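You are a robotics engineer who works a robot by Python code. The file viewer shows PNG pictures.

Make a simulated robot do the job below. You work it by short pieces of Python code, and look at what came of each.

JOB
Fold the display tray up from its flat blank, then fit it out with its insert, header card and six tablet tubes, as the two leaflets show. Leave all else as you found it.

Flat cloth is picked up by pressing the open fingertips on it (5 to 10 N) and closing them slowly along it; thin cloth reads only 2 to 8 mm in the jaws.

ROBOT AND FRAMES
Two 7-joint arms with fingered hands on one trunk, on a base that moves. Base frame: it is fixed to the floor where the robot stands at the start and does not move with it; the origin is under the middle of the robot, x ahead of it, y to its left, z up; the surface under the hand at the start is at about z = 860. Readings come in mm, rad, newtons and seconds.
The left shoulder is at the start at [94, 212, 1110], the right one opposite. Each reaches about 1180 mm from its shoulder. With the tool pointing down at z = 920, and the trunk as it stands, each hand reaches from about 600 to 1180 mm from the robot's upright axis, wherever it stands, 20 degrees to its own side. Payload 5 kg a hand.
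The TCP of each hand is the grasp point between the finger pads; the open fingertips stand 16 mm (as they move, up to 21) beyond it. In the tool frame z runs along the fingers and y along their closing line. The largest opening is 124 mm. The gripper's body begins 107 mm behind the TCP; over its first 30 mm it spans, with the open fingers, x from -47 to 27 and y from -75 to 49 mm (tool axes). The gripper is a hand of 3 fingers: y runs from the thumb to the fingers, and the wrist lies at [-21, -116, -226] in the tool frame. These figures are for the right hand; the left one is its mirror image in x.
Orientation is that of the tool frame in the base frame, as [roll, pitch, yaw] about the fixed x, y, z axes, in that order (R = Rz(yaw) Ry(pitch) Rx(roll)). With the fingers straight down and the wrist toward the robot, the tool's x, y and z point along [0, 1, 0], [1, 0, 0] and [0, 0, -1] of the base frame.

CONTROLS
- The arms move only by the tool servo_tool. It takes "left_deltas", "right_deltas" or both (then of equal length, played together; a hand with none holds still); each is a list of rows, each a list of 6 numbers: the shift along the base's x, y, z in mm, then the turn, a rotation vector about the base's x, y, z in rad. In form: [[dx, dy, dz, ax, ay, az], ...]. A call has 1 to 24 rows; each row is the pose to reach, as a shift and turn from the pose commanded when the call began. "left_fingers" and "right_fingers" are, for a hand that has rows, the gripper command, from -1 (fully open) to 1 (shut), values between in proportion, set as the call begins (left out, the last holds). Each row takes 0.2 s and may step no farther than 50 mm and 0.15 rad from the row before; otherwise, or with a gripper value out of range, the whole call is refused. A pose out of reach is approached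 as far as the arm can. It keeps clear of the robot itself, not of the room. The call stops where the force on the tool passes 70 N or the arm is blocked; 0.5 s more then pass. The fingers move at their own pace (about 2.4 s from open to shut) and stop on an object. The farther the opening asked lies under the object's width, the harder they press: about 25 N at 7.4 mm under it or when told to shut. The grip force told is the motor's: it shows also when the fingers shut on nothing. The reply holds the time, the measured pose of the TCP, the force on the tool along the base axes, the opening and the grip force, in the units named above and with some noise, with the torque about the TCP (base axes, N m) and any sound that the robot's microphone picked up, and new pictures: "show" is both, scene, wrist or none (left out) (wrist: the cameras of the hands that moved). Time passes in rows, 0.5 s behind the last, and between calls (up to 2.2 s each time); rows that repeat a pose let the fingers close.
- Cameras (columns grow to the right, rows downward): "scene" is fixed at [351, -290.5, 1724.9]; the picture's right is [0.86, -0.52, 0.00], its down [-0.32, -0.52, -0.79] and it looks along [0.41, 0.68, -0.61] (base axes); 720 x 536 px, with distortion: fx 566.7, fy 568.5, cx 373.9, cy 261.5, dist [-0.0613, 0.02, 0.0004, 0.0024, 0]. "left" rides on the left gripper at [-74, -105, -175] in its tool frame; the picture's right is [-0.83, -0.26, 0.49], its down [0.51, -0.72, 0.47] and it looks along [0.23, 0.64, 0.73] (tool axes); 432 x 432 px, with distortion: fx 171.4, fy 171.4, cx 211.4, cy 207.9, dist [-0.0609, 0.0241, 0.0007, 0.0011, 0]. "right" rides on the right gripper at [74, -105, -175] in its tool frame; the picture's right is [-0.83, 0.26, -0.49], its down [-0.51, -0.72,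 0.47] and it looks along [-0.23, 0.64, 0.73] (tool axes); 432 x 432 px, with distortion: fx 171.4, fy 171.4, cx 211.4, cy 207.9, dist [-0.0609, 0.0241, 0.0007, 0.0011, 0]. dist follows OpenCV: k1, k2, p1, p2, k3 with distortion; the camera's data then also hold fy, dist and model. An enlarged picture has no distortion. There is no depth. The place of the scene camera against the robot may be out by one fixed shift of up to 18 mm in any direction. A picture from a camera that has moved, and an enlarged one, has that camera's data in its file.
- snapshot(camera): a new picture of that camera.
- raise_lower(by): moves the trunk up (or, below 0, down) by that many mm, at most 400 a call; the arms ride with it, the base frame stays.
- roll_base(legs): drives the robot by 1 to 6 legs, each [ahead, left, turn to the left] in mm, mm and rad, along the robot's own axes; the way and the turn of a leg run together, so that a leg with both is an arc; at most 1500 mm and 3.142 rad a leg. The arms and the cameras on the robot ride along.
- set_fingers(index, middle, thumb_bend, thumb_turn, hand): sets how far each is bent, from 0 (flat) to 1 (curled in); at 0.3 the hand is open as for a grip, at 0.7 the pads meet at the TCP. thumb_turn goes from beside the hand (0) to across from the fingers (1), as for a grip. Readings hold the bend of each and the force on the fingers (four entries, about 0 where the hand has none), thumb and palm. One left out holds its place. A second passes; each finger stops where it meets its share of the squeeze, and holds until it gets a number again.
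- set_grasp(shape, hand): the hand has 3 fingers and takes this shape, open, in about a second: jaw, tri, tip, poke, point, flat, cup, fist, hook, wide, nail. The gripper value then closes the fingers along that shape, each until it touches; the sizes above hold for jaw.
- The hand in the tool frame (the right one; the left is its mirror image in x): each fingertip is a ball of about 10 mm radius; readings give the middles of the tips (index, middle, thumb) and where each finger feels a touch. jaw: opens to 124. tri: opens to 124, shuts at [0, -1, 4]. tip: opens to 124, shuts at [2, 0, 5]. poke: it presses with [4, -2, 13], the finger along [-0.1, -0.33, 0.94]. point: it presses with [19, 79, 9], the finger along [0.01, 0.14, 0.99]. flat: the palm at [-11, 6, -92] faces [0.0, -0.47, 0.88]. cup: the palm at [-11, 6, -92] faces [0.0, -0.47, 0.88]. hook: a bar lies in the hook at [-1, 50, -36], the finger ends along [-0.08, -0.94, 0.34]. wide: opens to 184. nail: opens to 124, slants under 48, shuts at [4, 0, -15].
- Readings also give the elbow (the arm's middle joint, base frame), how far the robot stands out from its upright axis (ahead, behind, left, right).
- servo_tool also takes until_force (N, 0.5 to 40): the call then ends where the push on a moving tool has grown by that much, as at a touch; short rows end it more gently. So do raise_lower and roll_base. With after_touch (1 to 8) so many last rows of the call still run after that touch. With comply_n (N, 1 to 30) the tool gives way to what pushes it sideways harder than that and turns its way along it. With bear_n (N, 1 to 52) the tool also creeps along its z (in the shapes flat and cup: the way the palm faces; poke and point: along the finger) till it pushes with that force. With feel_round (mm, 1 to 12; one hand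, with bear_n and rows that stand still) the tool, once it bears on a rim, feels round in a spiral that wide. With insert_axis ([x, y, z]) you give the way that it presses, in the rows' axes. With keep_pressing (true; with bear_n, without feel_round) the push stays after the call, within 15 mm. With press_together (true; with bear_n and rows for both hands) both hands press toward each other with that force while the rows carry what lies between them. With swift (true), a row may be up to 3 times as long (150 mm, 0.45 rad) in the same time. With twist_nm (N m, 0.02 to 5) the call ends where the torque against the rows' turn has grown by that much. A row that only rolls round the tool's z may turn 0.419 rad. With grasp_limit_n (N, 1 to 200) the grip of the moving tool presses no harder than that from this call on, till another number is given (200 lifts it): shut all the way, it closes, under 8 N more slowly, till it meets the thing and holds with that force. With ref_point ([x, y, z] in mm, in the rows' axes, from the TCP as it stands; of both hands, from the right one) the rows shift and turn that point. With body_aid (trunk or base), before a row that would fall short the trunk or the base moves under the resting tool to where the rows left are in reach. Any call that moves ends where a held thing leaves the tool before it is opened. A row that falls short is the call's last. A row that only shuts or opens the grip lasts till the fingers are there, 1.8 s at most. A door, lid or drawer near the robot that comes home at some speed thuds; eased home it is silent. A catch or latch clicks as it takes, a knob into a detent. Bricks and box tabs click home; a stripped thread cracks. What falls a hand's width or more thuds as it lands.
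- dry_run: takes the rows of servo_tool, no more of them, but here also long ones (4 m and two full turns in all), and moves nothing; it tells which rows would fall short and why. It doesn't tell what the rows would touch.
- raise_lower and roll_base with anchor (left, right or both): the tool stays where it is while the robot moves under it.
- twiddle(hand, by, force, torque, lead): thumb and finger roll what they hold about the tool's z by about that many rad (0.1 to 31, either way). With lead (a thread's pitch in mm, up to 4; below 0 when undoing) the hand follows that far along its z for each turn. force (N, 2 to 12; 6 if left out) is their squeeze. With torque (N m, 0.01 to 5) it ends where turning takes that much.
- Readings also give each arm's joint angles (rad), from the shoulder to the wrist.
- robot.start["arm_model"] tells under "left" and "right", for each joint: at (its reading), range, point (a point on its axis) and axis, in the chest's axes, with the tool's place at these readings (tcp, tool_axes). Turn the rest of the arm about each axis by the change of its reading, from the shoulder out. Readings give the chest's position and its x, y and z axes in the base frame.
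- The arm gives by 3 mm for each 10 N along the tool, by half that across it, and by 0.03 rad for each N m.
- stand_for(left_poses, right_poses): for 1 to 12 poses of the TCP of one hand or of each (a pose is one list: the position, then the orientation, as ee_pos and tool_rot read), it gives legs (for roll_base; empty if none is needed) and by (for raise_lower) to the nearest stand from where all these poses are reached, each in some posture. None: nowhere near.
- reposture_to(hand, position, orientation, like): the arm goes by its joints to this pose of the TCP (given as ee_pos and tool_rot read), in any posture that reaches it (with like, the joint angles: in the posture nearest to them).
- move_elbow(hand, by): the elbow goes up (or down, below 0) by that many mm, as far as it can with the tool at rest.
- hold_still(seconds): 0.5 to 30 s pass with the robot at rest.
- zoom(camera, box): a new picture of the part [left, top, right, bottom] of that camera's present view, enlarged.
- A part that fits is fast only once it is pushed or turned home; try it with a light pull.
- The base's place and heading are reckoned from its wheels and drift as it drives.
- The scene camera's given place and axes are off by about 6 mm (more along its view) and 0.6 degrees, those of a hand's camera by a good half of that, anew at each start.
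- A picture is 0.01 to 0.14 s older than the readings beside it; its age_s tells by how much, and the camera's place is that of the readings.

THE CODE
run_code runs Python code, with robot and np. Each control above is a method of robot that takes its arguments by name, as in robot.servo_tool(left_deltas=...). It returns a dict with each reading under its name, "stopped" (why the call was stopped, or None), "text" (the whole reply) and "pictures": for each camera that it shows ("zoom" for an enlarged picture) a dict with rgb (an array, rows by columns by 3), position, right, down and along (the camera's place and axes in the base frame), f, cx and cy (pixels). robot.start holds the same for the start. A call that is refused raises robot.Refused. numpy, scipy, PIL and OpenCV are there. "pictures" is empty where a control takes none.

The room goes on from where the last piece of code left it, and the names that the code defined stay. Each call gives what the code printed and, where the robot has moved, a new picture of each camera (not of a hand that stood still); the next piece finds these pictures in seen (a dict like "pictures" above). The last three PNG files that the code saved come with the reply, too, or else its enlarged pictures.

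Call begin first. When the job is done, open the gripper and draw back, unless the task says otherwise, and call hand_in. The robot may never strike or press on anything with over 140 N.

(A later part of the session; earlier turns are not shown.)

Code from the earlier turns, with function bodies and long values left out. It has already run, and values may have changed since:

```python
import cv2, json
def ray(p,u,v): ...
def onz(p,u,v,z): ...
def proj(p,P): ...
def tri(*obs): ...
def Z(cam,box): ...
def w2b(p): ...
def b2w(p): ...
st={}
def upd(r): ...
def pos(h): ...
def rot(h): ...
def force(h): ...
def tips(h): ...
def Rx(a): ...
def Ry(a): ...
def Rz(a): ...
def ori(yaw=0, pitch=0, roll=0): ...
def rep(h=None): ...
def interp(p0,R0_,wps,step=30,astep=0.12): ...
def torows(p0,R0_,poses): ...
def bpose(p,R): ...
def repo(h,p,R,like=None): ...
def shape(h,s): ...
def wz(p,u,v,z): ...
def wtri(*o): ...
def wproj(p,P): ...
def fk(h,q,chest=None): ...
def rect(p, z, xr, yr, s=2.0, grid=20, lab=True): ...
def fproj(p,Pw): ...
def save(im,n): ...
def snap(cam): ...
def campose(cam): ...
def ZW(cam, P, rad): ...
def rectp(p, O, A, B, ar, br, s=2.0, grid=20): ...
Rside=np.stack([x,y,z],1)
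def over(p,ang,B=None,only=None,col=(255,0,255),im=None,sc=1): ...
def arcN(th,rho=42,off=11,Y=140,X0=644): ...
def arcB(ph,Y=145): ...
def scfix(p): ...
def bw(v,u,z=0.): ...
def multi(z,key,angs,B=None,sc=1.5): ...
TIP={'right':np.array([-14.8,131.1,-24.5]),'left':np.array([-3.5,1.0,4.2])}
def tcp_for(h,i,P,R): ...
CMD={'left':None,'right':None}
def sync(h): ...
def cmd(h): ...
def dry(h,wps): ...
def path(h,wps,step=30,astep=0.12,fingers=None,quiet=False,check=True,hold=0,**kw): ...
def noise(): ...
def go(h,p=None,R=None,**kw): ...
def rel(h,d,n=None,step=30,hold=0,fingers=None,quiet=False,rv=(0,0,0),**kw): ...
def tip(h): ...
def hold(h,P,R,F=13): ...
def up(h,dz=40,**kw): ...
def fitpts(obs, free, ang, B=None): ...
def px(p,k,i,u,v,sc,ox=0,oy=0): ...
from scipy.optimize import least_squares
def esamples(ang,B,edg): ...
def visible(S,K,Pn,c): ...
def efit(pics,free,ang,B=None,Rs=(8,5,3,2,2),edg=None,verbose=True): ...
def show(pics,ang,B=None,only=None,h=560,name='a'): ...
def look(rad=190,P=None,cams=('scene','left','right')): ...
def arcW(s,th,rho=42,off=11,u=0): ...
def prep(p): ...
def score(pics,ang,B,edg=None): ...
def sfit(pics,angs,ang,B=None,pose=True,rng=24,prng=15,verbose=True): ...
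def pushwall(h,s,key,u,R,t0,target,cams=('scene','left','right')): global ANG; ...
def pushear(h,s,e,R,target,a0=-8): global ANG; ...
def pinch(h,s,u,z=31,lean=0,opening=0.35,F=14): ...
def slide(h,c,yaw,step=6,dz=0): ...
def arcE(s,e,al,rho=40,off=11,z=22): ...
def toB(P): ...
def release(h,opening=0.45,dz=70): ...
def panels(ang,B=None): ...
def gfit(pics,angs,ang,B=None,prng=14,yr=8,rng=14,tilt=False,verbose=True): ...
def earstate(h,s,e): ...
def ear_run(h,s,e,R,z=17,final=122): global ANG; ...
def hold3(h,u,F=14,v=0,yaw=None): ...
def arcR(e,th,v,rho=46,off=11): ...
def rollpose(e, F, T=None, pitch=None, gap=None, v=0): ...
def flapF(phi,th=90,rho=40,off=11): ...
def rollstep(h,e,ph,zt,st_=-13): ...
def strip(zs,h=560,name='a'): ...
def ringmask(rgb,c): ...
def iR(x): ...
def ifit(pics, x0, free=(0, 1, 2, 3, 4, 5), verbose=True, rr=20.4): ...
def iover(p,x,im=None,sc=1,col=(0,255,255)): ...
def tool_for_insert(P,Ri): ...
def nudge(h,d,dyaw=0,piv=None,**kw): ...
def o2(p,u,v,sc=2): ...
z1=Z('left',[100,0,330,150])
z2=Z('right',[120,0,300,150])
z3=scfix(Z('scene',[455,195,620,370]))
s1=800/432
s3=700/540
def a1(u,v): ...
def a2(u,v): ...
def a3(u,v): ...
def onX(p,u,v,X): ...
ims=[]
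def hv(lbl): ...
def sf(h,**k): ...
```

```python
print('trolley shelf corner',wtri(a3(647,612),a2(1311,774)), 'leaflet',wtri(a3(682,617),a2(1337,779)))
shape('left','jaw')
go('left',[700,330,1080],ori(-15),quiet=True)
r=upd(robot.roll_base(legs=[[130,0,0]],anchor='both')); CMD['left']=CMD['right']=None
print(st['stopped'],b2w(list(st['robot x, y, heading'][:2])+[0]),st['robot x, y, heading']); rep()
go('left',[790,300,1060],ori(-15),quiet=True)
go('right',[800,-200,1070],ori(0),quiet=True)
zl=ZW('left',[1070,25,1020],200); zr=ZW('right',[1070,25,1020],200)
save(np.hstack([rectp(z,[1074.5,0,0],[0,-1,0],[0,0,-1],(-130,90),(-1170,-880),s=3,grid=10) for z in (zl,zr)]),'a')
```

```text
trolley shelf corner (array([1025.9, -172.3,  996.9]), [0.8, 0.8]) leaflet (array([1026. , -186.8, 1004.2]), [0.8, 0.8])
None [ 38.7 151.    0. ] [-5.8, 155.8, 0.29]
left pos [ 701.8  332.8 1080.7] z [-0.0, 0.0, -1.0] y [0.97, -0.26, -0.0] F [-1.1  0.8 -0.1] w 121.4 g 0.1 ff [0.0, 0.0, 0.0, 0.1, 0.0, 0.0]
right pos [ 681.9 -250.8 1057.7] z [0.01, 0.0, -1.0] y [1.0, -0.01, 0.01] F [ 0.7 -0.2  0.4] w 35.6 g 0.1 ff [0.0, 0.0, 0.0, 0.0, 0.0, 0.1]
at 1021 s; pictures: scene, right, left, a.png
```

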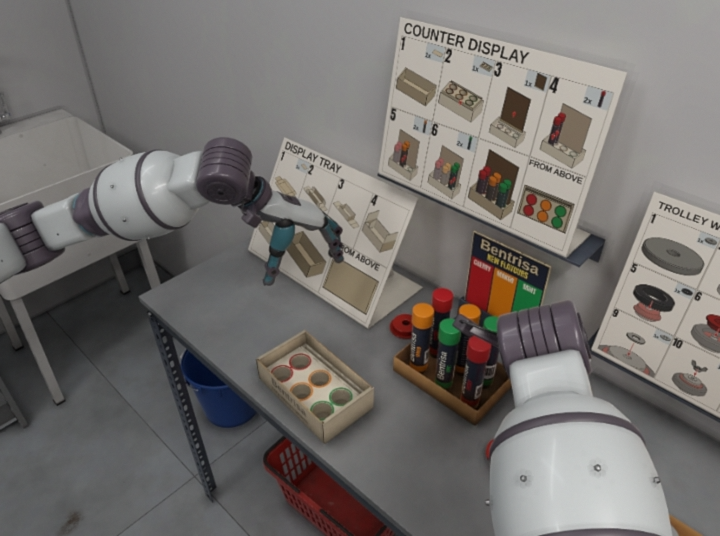

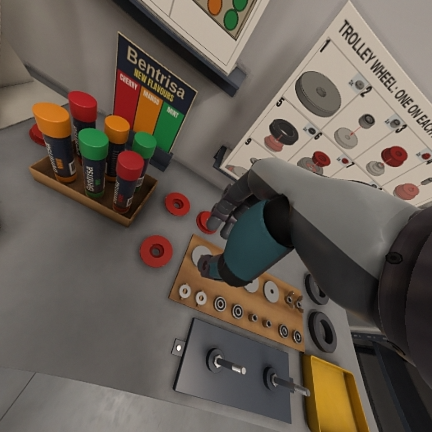

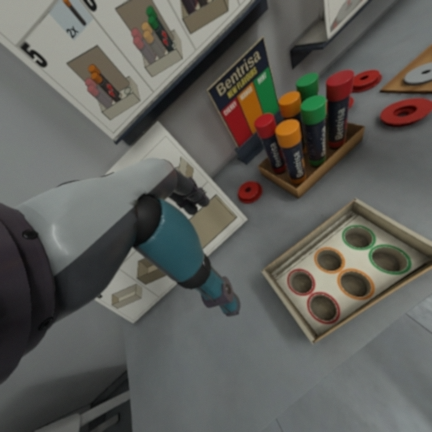

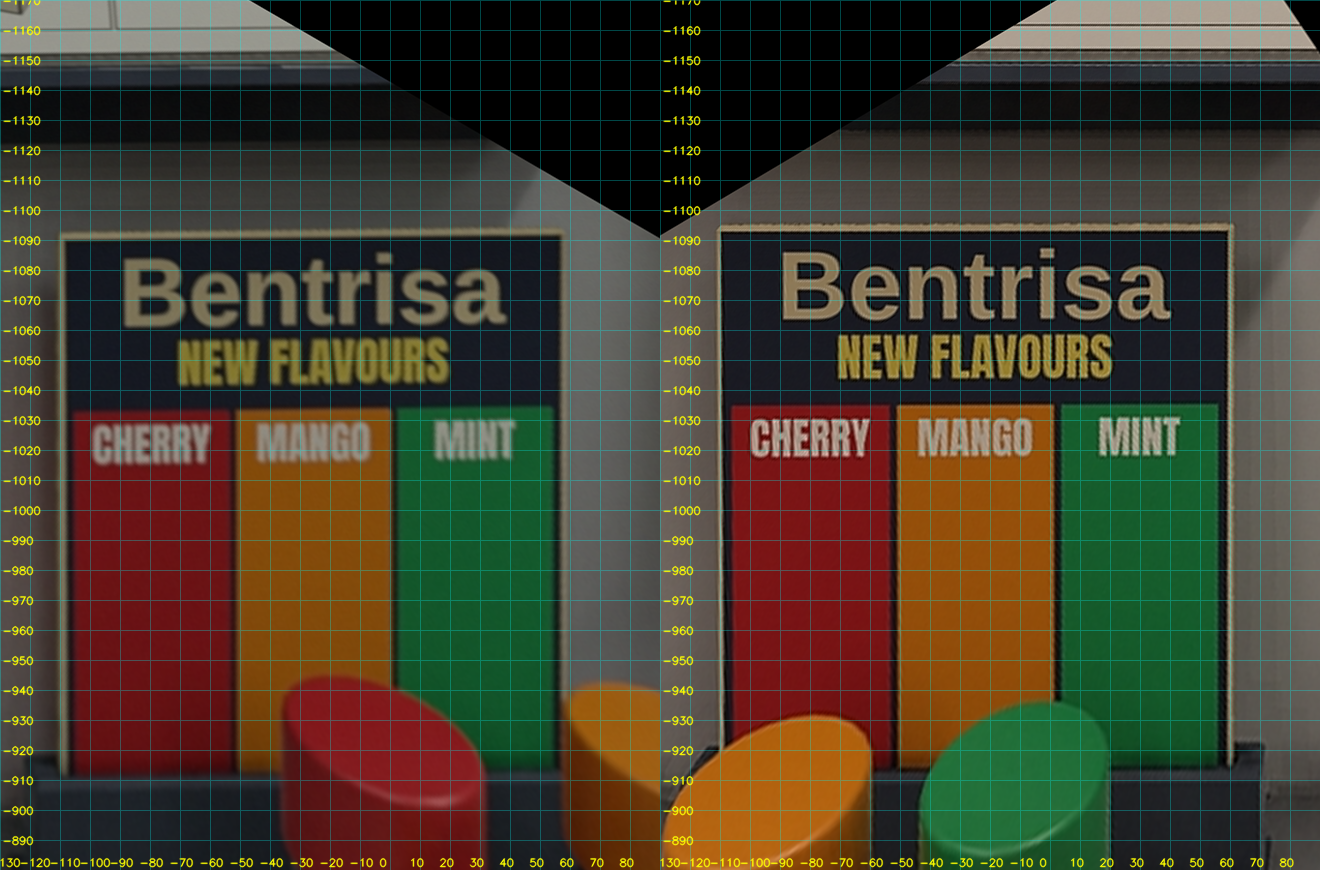

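```python
def Rcard(beta,gam=15,tau=0):
    b=np.radians(beta);R=np.array([[0,0,1],[np.cos(b),-np.sin(b),0],[np.sin(b),np.cos(b),0]]).T
    return Ry(-tau)@Rx(-gam)@R
go('right',[760,-200,1080],ori(20),quiet=True)
shape('right','jaw'); sf('right',index=0.6,middle=0.6,thumb_bend=0.56,thumb_turn=1.0); print(st['right_fingertips'])
TIP['right']=np.array([-3.,26,5])
def fb(P,R): return (np.array(P,float)-R@TIP['right'],R)
plan=[fb([800,-150,1095],Rcard(45)),fb([900,-110,1090],Rcard(45)),fb([1087,-76,1075],Rcard(45)),fb([1087,-76,1035],Rcard(45)),fb([1087,-47,1035],Rcard(25)),fb([1087,-47,1091],Rcard(25)),fb([1003,-47,1095],Rcard(25,15,15)),fb([970,-47,1220],Rcard(25,15,15)),fb([800,60,1180],Rcard(25)),fb([765,120,1035],Rcard(25))]
print(dry('right',plan))
```

```text
[[8.8, 25.3, 5.1], [-16.1, 25.2, 5.2], [0.2, -32.4, 4.8]]
every row is in reach
right fingertips at the last pose, as now bent (base frame): [[698.0, 336.0, 1046.0], [700.0, 329.0, 1022.0], [642.0, 340.0, 1032.0]]
at 1025 s; pictures: scene, right
```

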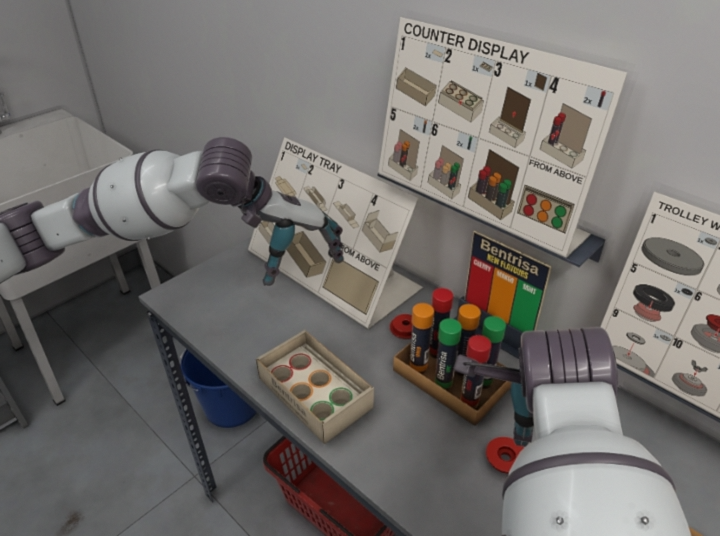

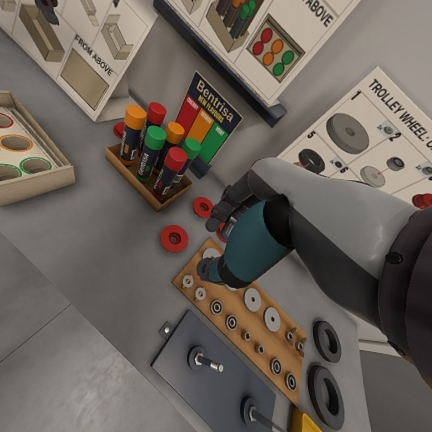

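```python
path('right',[fb([790,-160,1120],Rcard(45)),fb([900,-110,1095],Rcard(45))],step=20,astep=0.1)
print(st['right_joint angles']); print(fk('right',st['right_joint angles'])[2]); print(tips('right'))
```

```text
right pos [ 879.   -95.  1092.9] z [0.71, 0.68, -0.19] y [0.71, -0.68, 0.18] F [-0.1  0.7 -0.3] w 42.9 g 0.1 ff [0.0, 0.1, 0.0, 0.1, 0.0, 0.0]
[0.974, 0.93, -0.653, 1.948, -0.145, -0.606, 2.478]
[[  98.9   20.8 1271.4]
 [  98.9  -62.9 1271.4]
 [ 143.8 -177.9 1198.2]
 [ 282.1 -433.3 1027.7]
 [ 411.  -365.7 1037.2]
 [ 636.4 -175.6 1093.6]
 [ 690.8 -168.1 1091.3]]
[[ 900.6 -106.4 1105.1]
 [ 900.5 -112.8 1081. ]
 [ 859.4  -69.6 1086.2]]
at 1031 s; pictures: scene, right
```

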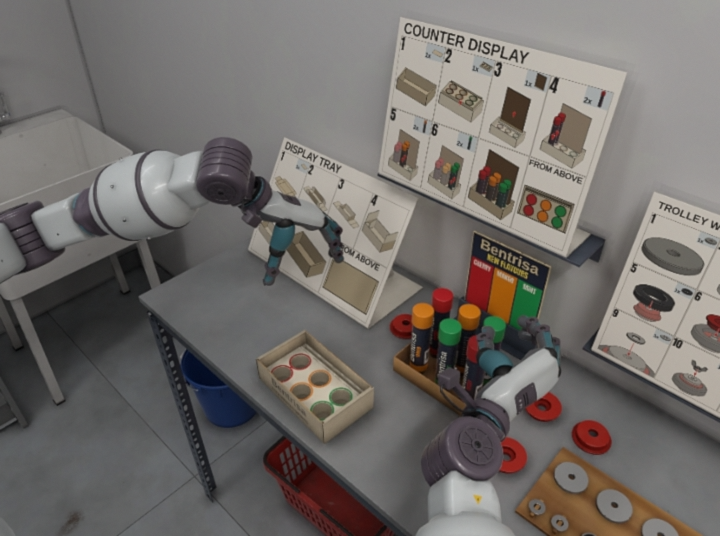

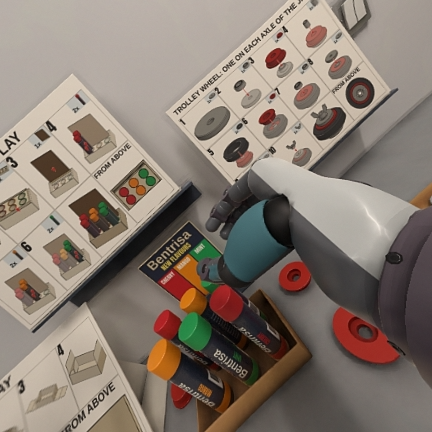

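```python
upd(robot.move_elbow(hand='right',by=140)); CMD['right']=None
print(fk('right',st['right_joint angles'])[2][3:])
r=path('right',[fb([1000,-85,1082],Rcard(45)),fb([1050,-77,1075],Rcard(45))],step=12,until_force=4)
print(fk('right',st['right_joint angles'])[2][3:],tips('right'))
strip([ZW('left',[1060,-70,1060],130),ZW('right',[1060,-60,1060],90),scfix(ZW('scene',[1040,-90,1060],110))],h=500)
```

```text
[[ 314.6 -472.7 1149.1]
 [ 434.6 -393.9 1123.6]
 [ 637.9 -175.1 1092.6]
 [ 692.3 -167.8 1090.7]]
right pos [1026.9  -63.  1074. ] z [0.71, 0.68, -0.19] y [0.71, -0.68, 0.18] F [-0.1 -0.4  0.1] w 42.9 g 0.1 ff [0.0, 0.0, 0.1, 0.0, 0.0, 0.0]
[[ 400.1 -358.7 1042.8]
 [ 536.4 -306.7 1040.7]
 [ 786.  -143.4 1074.2]
 [ 840.5 -135.9 1072.1]] [[1048.4  -74.6 1086.1]
 [1048.3  -80.9 1062.1]
 [1007.4  -37.6 1067.4]]
at 1039 s; pictures: scene, right, a.png
```

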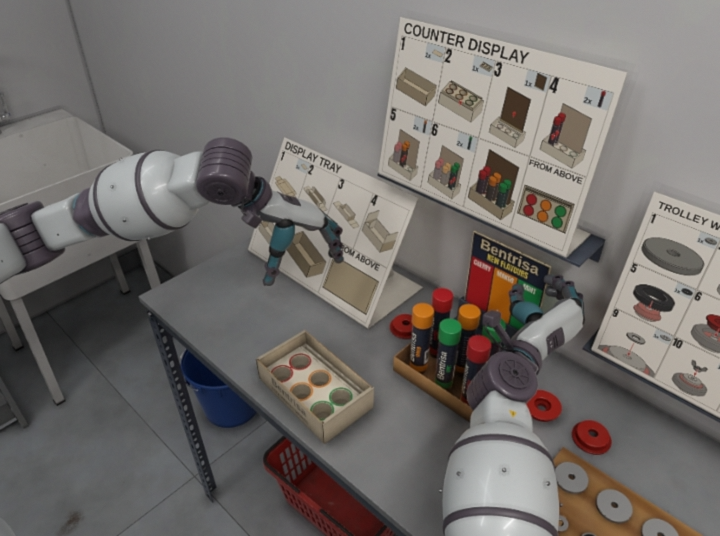

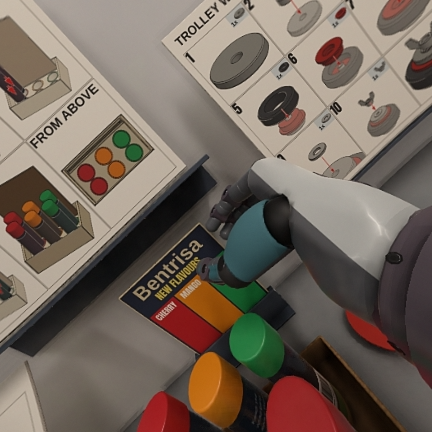

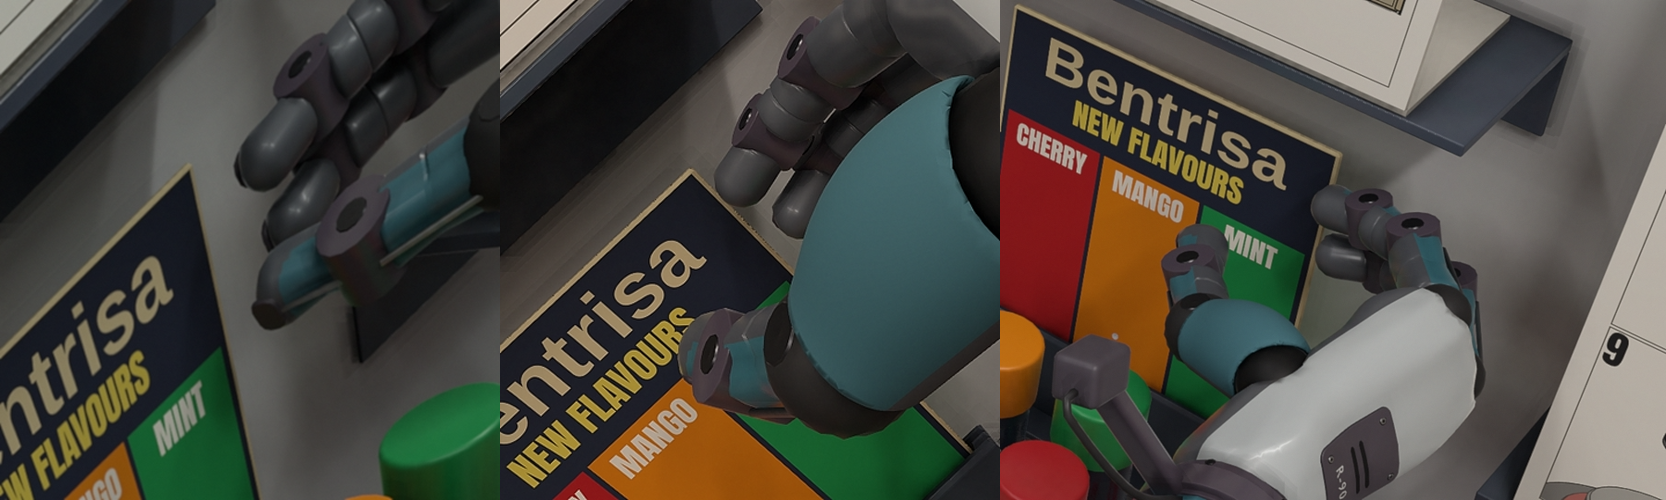

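```python
r=path('right',[fb([1089,-77,1072],Rcard(45)),fb([1089,-77,1042],Rcard(45))],step=6,until_force=3)
if not r['stopped']:
    r=path('right',[fb([1089,-60,1040],Rcard(37)),fb([1088,-44,1040],Rcard(28))],step=3,astep=0.03,until_force=3)
print(tips('right'))
strip([ZW('left',[1070,-60,1040],110),ZW('right',[1070,-60,1040],70),scfix(ZW('scene',[1050,-90,1040],100))],h=500)
```

```text
right pos [1065.5  -62.  1042.2] z [0.71, 0.68, -0.19] y [0.71, -0.68, 0.18] F [0.4 0.6 1. ] w 42.9 g 0.0 ff [0.1, 0.0, 0.0, 0.0, 0.0, 0.0]
right pos [1062.2  -36.9 1041.9] z [0.47, 0.85, -0.23] y [0.88, -0.45, 0.12] F [ 0.5 -0.1 -0.1] w 42.9 g 0.1 ff [0.1, 0.1, 0.1, 0.1, 0.0, 0.0]
[[1086.9  -41.8 1052.2]
 [1086.8  -48.1 1028.1]
 [1035.8  -18.  1037.2]]
at 1045 s; pictures: scene, right, a.png
```

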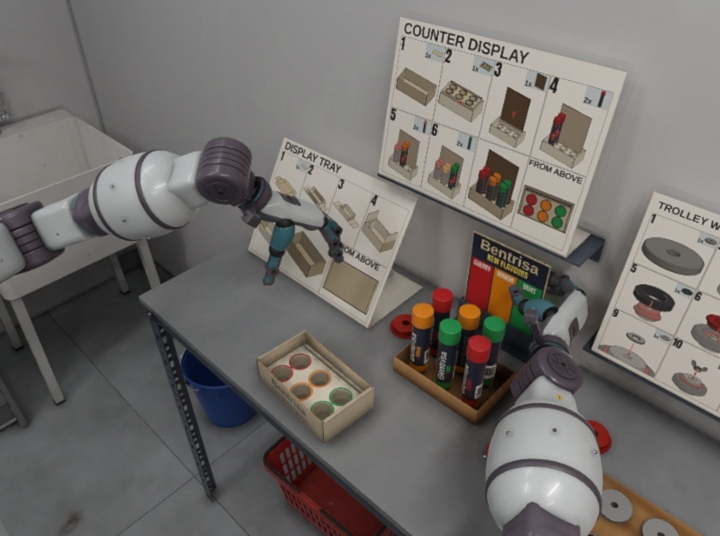

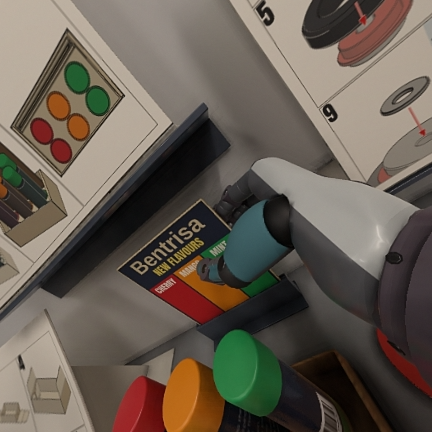

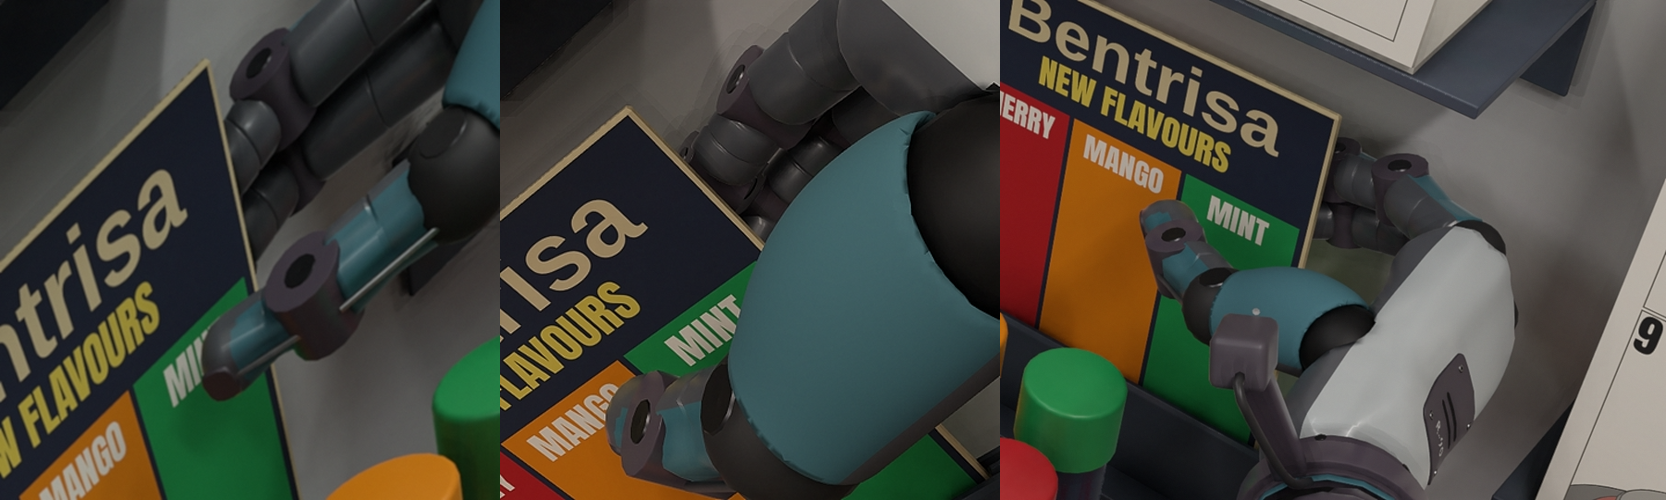

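```python
rel('right',[-1,0,0],n=1,grasp_limit_n=20,quiet=True)
for tb in (0.68,0.73,0.76,0.79,0.82):
    sf('right',thumb_bend=tb); print(tb,st['right_bend'],st['right_fingertips'],st['right_finger forces'],force('right'),b2w(st['right_ft_torque']).round(2).tolist())
    if st['right_finger forces'][4]>7: break
print(tips('right'),st['right_touch'])
strip([ZW('left',[1070,-55,1040],70),ZW('right',[1070,-55,1040],60),scfix(ZW('scene',[1060,-60,1040],70))],h=500)
```

```text
0.68 [0.6, 0.6, 0.68, 1.0] [[8.8, 25.3, 5.1], [-16.1, 25.2, 5.2], [-0.2, -13.8, 3.9]] [0.1, 0.1, 0.0, 0.0, 0.0, 0.1] [-0.5  0.6 -0.1] [0.02, -0.02, 0.04]
0.73 [0.6, 0.6, 0.73, 1.0] [[8.8, 25.3, 5.1], [-16.1, 25.2, 5.2], [0.8, -4.1, 0.4]] [0.0, 0.0, 0.0, 0.1, 0.0, 0.1] [-0.1 -0.3 -0.4] [-0.01, -0.03, 0.01]
0.76 [0.61, 0.6, 0.76, 1.0] [[7.3, 24.0, 3.8], [-16.1, 25.2, 5.2], [4.0, 3.1, -2.7]] [0.2, 0.3, 0.0, 0.0, 0.7, 0.1] [0.3 0.  1.1] [-0.01, 0.0, -0.01]
0.79 [0.6, 0.6, 0.78, 1.0] [[8.2, 26.0, 4.5], [-15.4, 24.7, 5.2], [3.9, 9.7, -4.3]] [8.8, 5.4, 0.0, 0.0, 14.6, 0.0] [ 0.2 -1.5  1.5] [0.04, -0.05, 0.11]
[[1085.7  -42.4 1050.3]
 [1084.8  -47.3 1027.2]
 [1067.2  -43.6 1046.3]] [[9.9, 29.1, -17.5], [-16.3, 19.2, 2.0], [3.2, 15.8, -1.1]]
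at 1052 s; pictures: scene, right, a.png
```

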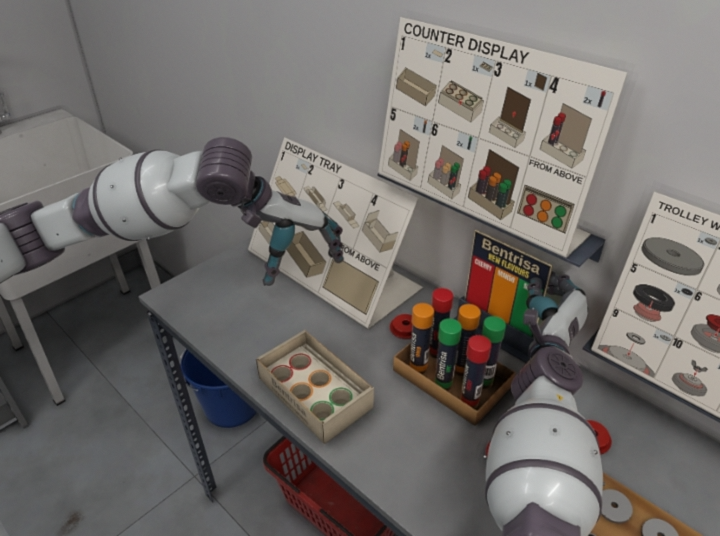

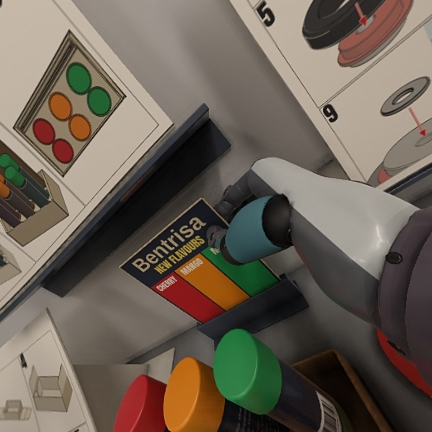

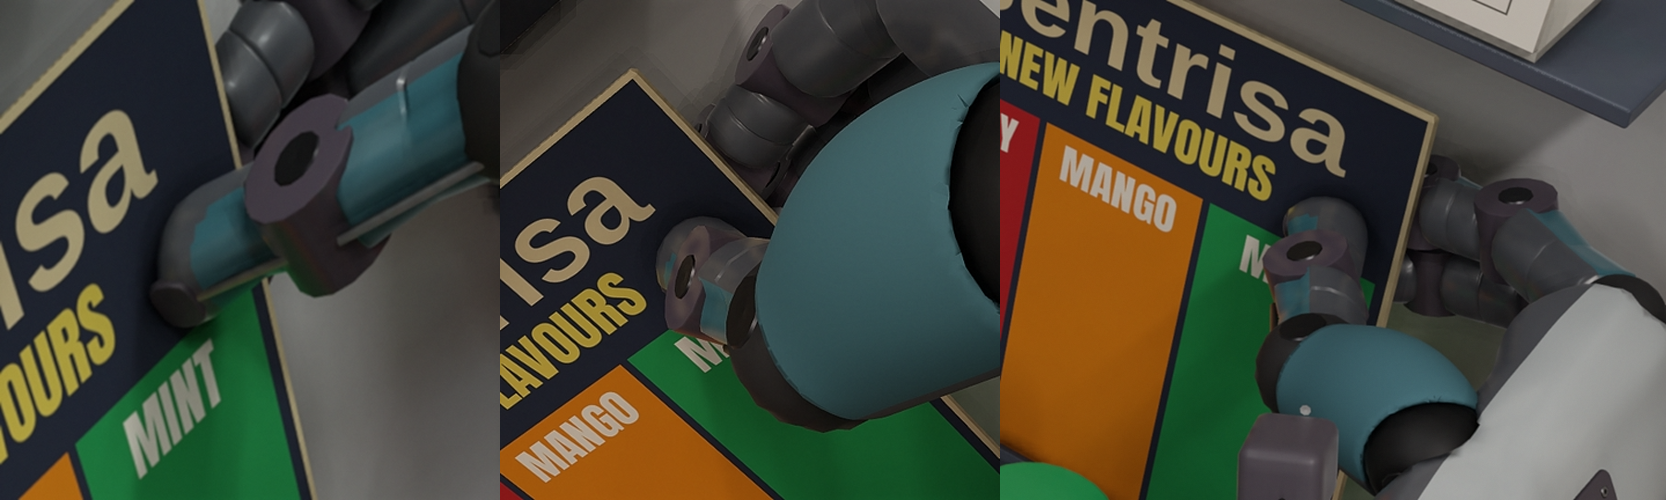

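```python
def tq(h): return b2w(st[h+'_ft_torque']).round(2).tolist()
nudge('right',[0,0,0],4,piv=[1076,-44,1040],astep=0.02,step=2,hold=2); print(st['right_touch'],tq('right'),st['right_fingertips'])
r=rel('right',[0,0,30],n=15,until_force=4); print(st['right_touch'],tq('right'))
zr=ZW('right',[1074,20,990],150); zl=ZW('left',[1074,20,1030],200)
save(np.hstack([rectp(z,[1074.5,0,0],[0,-1,0],[0,0,-1],(-130,90),(-1170,-880),s=2.2,grid=10) for z in (zl,zr)]),'a')
```

```text
right pos [1060.5  -36.6 1041.8] z [0.41, 0.88, -0.23] y [0.91, -0.39, 0.12] F [0.4 0.2 0.7] w 3.7 g 12.5 ff [6.8, 5.0, 0.1, 0.1, 11.7, 0.0]
[[8.4, 19.1, 1.8], [-16.2, 17.1, 1.8], [3.9, 17.5, -1.4]] [0.05, -0.08, 0.03] [[8.2, 26.0, 4.5], [-15.4, 24.7, 5.2], [4.2, 9.3, -4.1]]
right pos [1059.8  -37.  1070.9] z [0.41, 0.88, -0.23] y [0.91, -0.39, 0.12] F [ 0.4 -0.   0.4] w 3.7 g 11.7 ff [6.9, 4.9, 0.0, 0.0, 11.5, 0.0]
[[7.6, 18.9, 1.7], [-16.6, 17.9, 2.1], [3.6, 15.1, -1.3]] [0.03, -0.05, 0.03]
at 1057 s; pictures: scene, right, a.png
```

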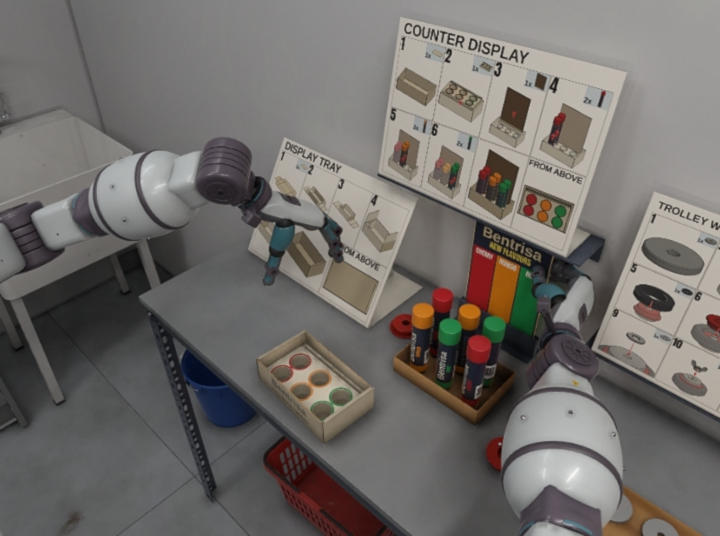

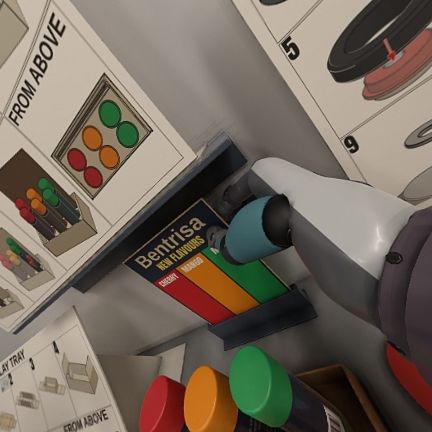

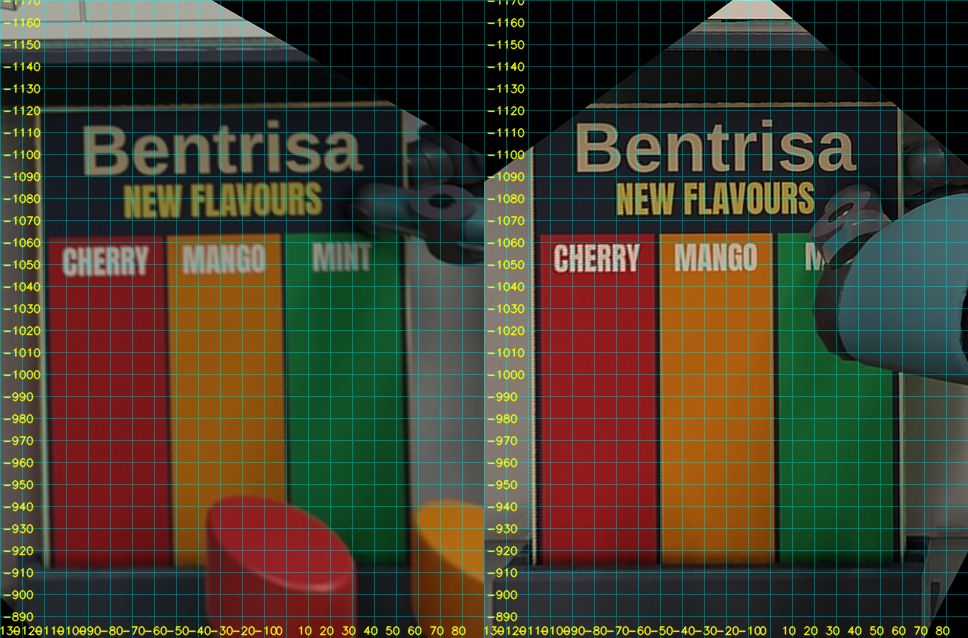

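```python
sf('right',thumb_bend=0.80); rep('right')
r=rel('right',[0,0,22],n=11,until_force=3); print(st['right_touch'],tq('right'))
zr=ZW('right',[1074,20,950],130); zs=scfix(ZW('scene',[1074,20,960],110))
save(np.hstack([rectp(z,[1074.5,0,0],[0,-1,0],[0,0,-1],(-130,90),(-1020,-880),s=3.5,grid=10) for z in (zr,zs)]),'a')
```

```text
right pos [1060.   -37.  1071.2] z [0.41, 0.88, -0.23] y [0.91, -0.39, 0.12] F [ 0.6  0.3 -0.3] w 3.9 g 10.8 ff [6.2, 5.2, 0.1, 0.0, 10.8, 0.1]
right pos [1061.2  -36.7 1094.5] z [0.41, 0.88, -0.23] y [0.91, -0.39, 0.12] F [-0.4  0.6  0.6] w 3.9 g 11.1 ff [6.5, 4.4, 0.0, 0.0, 10.7, 0.0]
[[8.9, 17.5, 2.6], [-15.3, 16.2, 1.6], [4.1, 14.9, -0.6]] [-0.03, -0.02, 0.01]
at 1061 s; pictures: scene, right, a.png
```

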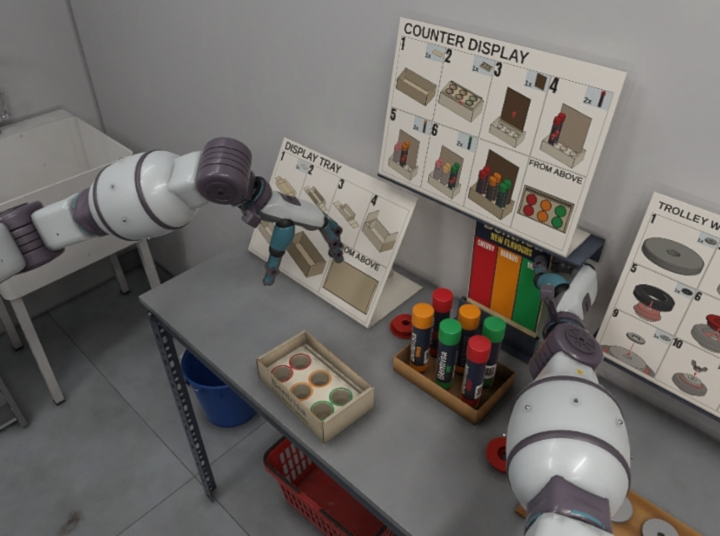

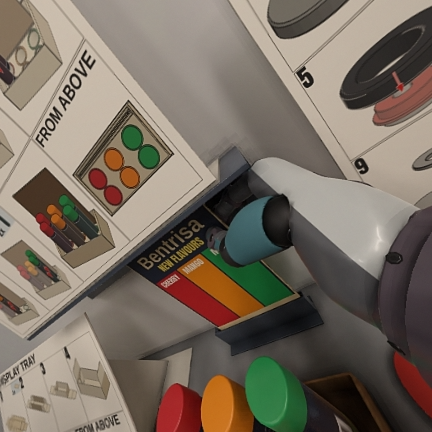

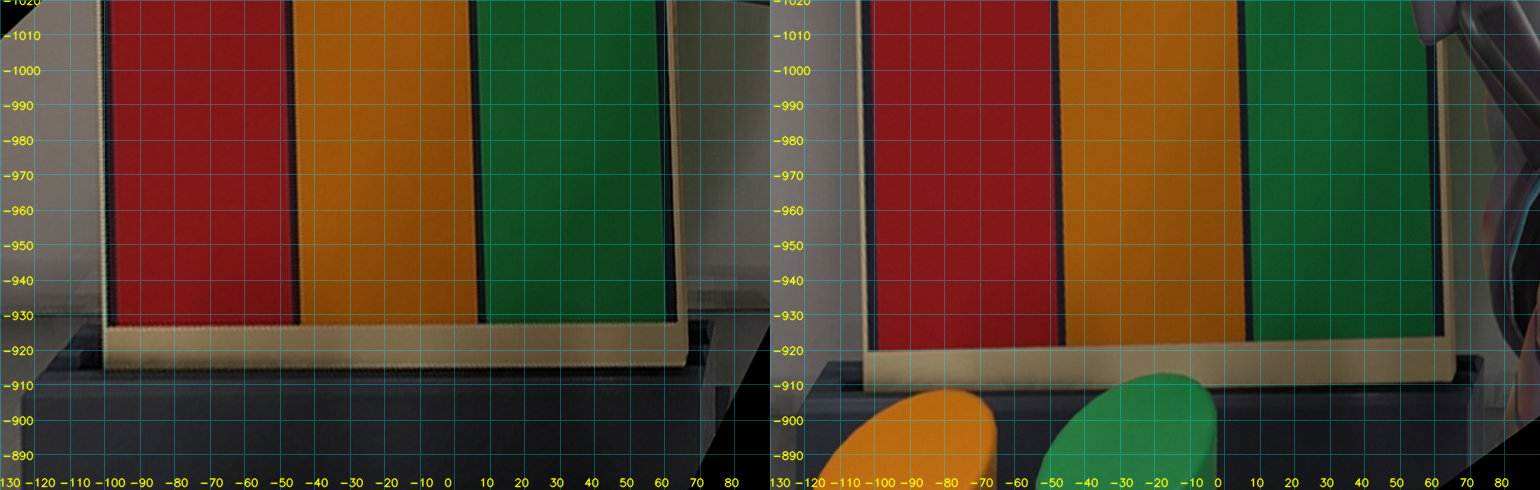

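```python
sf('right',thumb_bend=0.83); rep('right'); print(st['right_fingertips'],st['right_touch'])
def turn(h,Q,piv,d=(0,0,0),**kw):
    p0,Q0=cmd(h);piv=np.array(piv,float);return go(h,piv+Q@(p0-piv)+np.array(d,float),Q@Q0,**kw)
G=lambda: pos('right')+rot('right')@np.array([0,17,1.])
r=turn('right',Rx(1.5),G(),[0,0,3],step=1,astep=0.01,until_force=2.5)
zr=ZW('right',[1074,20,930],110)
a=rectp(zr,[1074.5,0,0],[0,-1,0],[0,0,-1],(-130,90),(-970,-890),s=4,grid=10)
r=rel('right',[-14,0,0],n=7,until_force=2); print(tq('right'))
zr=ZW('right',[1074,20,930],110)
save(np.vstack([a,rectp(zr,[1060.5,0,0],[0,-1,0],[0,0,-1],(-130,90),(-970,-890),s=4,grid=10)]),'a')
```

```text
right pos [1061.2  -37.1 1094.3] z [0.41, 0.88, -0.23] y [0.91, -0.39, 0.12] F [ 0.4 -1.3  1.2] w 4.9 g 16.4 ff [8.5, 8.6, 0.0, 0.0, 16.1, 0.0]
[[8.5, 29.3, 5.7], [-15.9, 27.8, 5.8], [6.6, 15.9, -8.8]] [[9.0, 22.2, 2.7], [-15.4, 20.8, 2.7], [6.3, 22.6, -4.4]]
right pos [1059.7  -37.5 1097.5] z [0.41, 0.89, -0.2] y [0.91, -0.4, 0.11] F [-0.1 -0.2 -0.5] w 5.5 g 16.9 ff [10.8, 6.0, 0.0, 0.1, 16.8, 0.1]
right pos [1045.6  -37.  1096.1] z [0.41, 0.89, -0.2] y [0.91, -0.4, 0.11] F [ 0.1 -0.1 -0.5] w 5.5 g 17.0 ff [10.7, 6.0, 0.0, 0.0, 16.9, 0.1]
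[-0.01, 0.0, -0.01]
at 1066 s; pictures: scene, right, a.png
```

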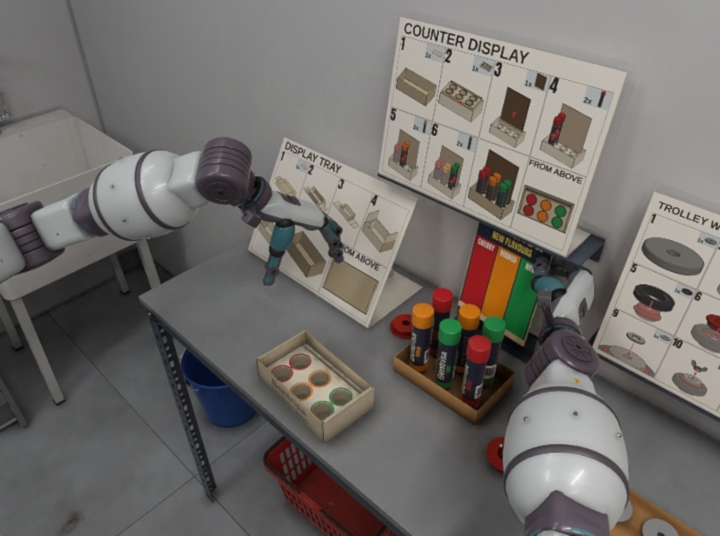

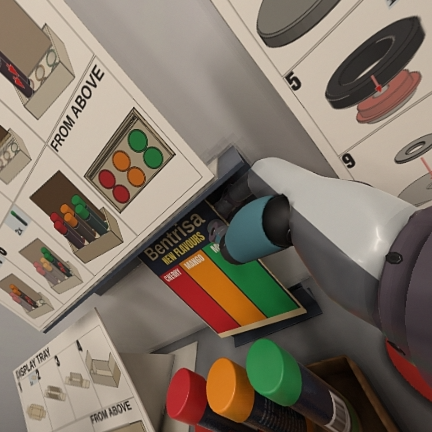

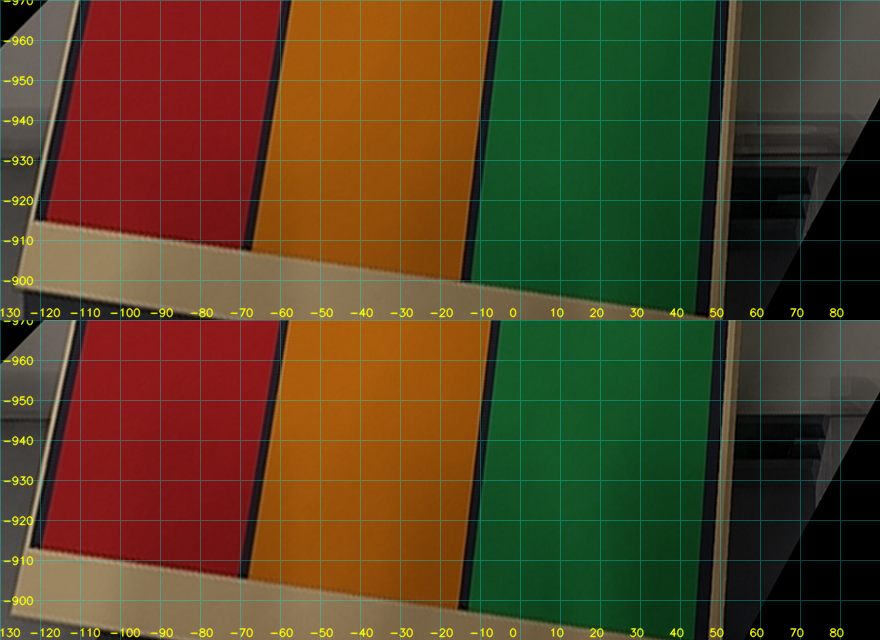

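```python
lib8=r'''
CW,CH=168.5,230.
PAN={'R':(3.7,55.9),'O':(58.1,110.3),'G':(112.5,164.7)};PT,PB=59.,217.5
def cmask(rgb,c):
    hsv=cv2.cvtColor(cv2.GaussianBlur(np.ascontiguousarray(rgb),(3,3),0),cv2.COLOR_RGB2HSV).astype(int);H,S_,V=hsv[...,0],hsv[...,1],hsv[...,2]
    m={'R':((H<6)|(H>168))&(S_>140),'O':(H>9)&(H<22)&(S_>170),'G':(H>55)&(H<80)&(S_>120)}[c]
    if m.sum()<50: return m
    return m&(V>0.62*np.median(V[m]))
# card frame: origin bottom centre, x normal (away from the viewer), y to the left, z up
def cR(x): return Rz(x[3])@Ry(x[4])@Rx(x[5])
def cpts(x): return x[:3]+np.array([[0,CW/2,0],[0,-CW/2,0],[0,-CW/2,CH],[0,CW/2,CH]])@cR(x).T
def cfit(pics,x0,verbose=True,gates=(25,12,6,3,1.5)):
    x=np.array(x0,float);data=[]
    for p in pics:
        for c in PAN:
            cs,_=cv2.findContours(cmask(p['rgb'],c).astype(np.uint8),cv2.RETR_EXTERNAL,cv2.CHAIN_APPROX_NONE)
            cs=[k[:,0] for k in cs if len(k)>60]
            if not cs: continue
            q=np.vstack(cs).astype(float);Hh,Ww=p['rgb'].shape[:2];q=q[(q[:,0]>2)&(q[:,1]>2)&(q[:,0]<Ww-3)&(q[:,1]<Hh-3)][::2]
            d=b2w(np.array(p['along'])+((q[:,0]-p['cx'])/p['f'])[:,None]*np.array(p['right'])+((q[:,1]-p['cy'])/p['f'])[:,None]*np.array(p['down']))
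            data.append((b2w(p['position']),d,c))
    def res(xx,o,d,c):
        R=cR(xx);oo=R.T@(o-xx[:3])+[0.8,0,0];d2=d@R;q=oo+d2*(-oo[0]/d2[:,0])[:,None];a=CW/2-q[:,1];b=CH-q[:,2]
        da=np.maximum(PAN[c][0]-a,a-PAN[c][1]);db=np.maximum(PT-b,b-PB)
        return np.where((da>0)&(db>0),np.hypot(da,db),np.maximum(da,db))
    for g in gates:
        dd=[(o,d[abs(res(x,o,d,c))<g*1.6],c) for o,d,c in data]
        s=least_squares(lambda xx:np.concatenate([res(xx,*k) for k in dd if len(k[1])]),x,loss='cauchy',f_scale=g/3);x=s.x
    n=int((abs(s.fun)<1).sum())
    if verbose: print('card',np.round(x,1),'inl',n,'med %.2f'%np.median(abs(s.fun)))
    return x,n
def cover(p,x,sc=1,col=(0,255,255),im=None):
    if im is None: im=cv2.resize(p['rgb'],None,fx=sc,fy=sc,interpolation=cv2.INTER_CUBIC)
    L=[cpts(x)]+[x[:3]+np.array([[0,CW/2-a,CH-b] for a,b in((v[0],PT),(v[1],PT),(v[1],PB),(v[0],PB))])@cR(x).T for v in PAN.values()]
    for v in L: cv2.polylines(im,[np.round(((fproj(p,v)+.5)*sc-.5)*16).astype(np.int32)],True,col,1,cv2.LINE_AA,4)
    return im
'''
open('lib8.py','w').write(lib8); exec(lib8)
pr=ZW('right',[1050,20,1010],190); pl=ZW('left',[1050,20,1030],200); ps=scfix(ZW('scene',[1050,20,1020],140))
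best=None
for tl in (0,6,12):
  for yw in (-12,-6,0):
    R=Rz(yw)@Ry(tl); x0=np.r_[G()-R@np.array([0,-68,177]),yw,tl,0]
    x,n=cfit([pr,pl,ps],x0,verbose=False)
    if best is None or n>best[1]: best=(x,n)
xc=best[0]; print(best); print(cpts(xc))
for q in (pr,pl,ps): cfit([q],xc,gates=(4,2,1.5))
save(np.hstack([cover(pr,xc,1.25),cover(pl,xc,1.25),cover(ps,xc,1)]),'a')
```

```text
(array([1036.9,   21.4,  919. ,   -6.3,   12.6,   -2.1]), 1370)
[[1045.5  105.1  915.9]
 [1028.4  -62.4  922.1]
 [1079.2  -59.3 1146.4]
 [1096.4  108.2 1140.2]]
card [1041.1   24.8  918.7   -5.6   11.    -1.4] inl 458 med 0.37
card [1044.7   17.6  917.    -6.8   10.5   -2.9] inl 583 med 0.26
card [1049.9   27.9  906.1   -5.1   11.8   -1.4] inl 838 med 0.19
at 1066 s; pictures: a.png
```

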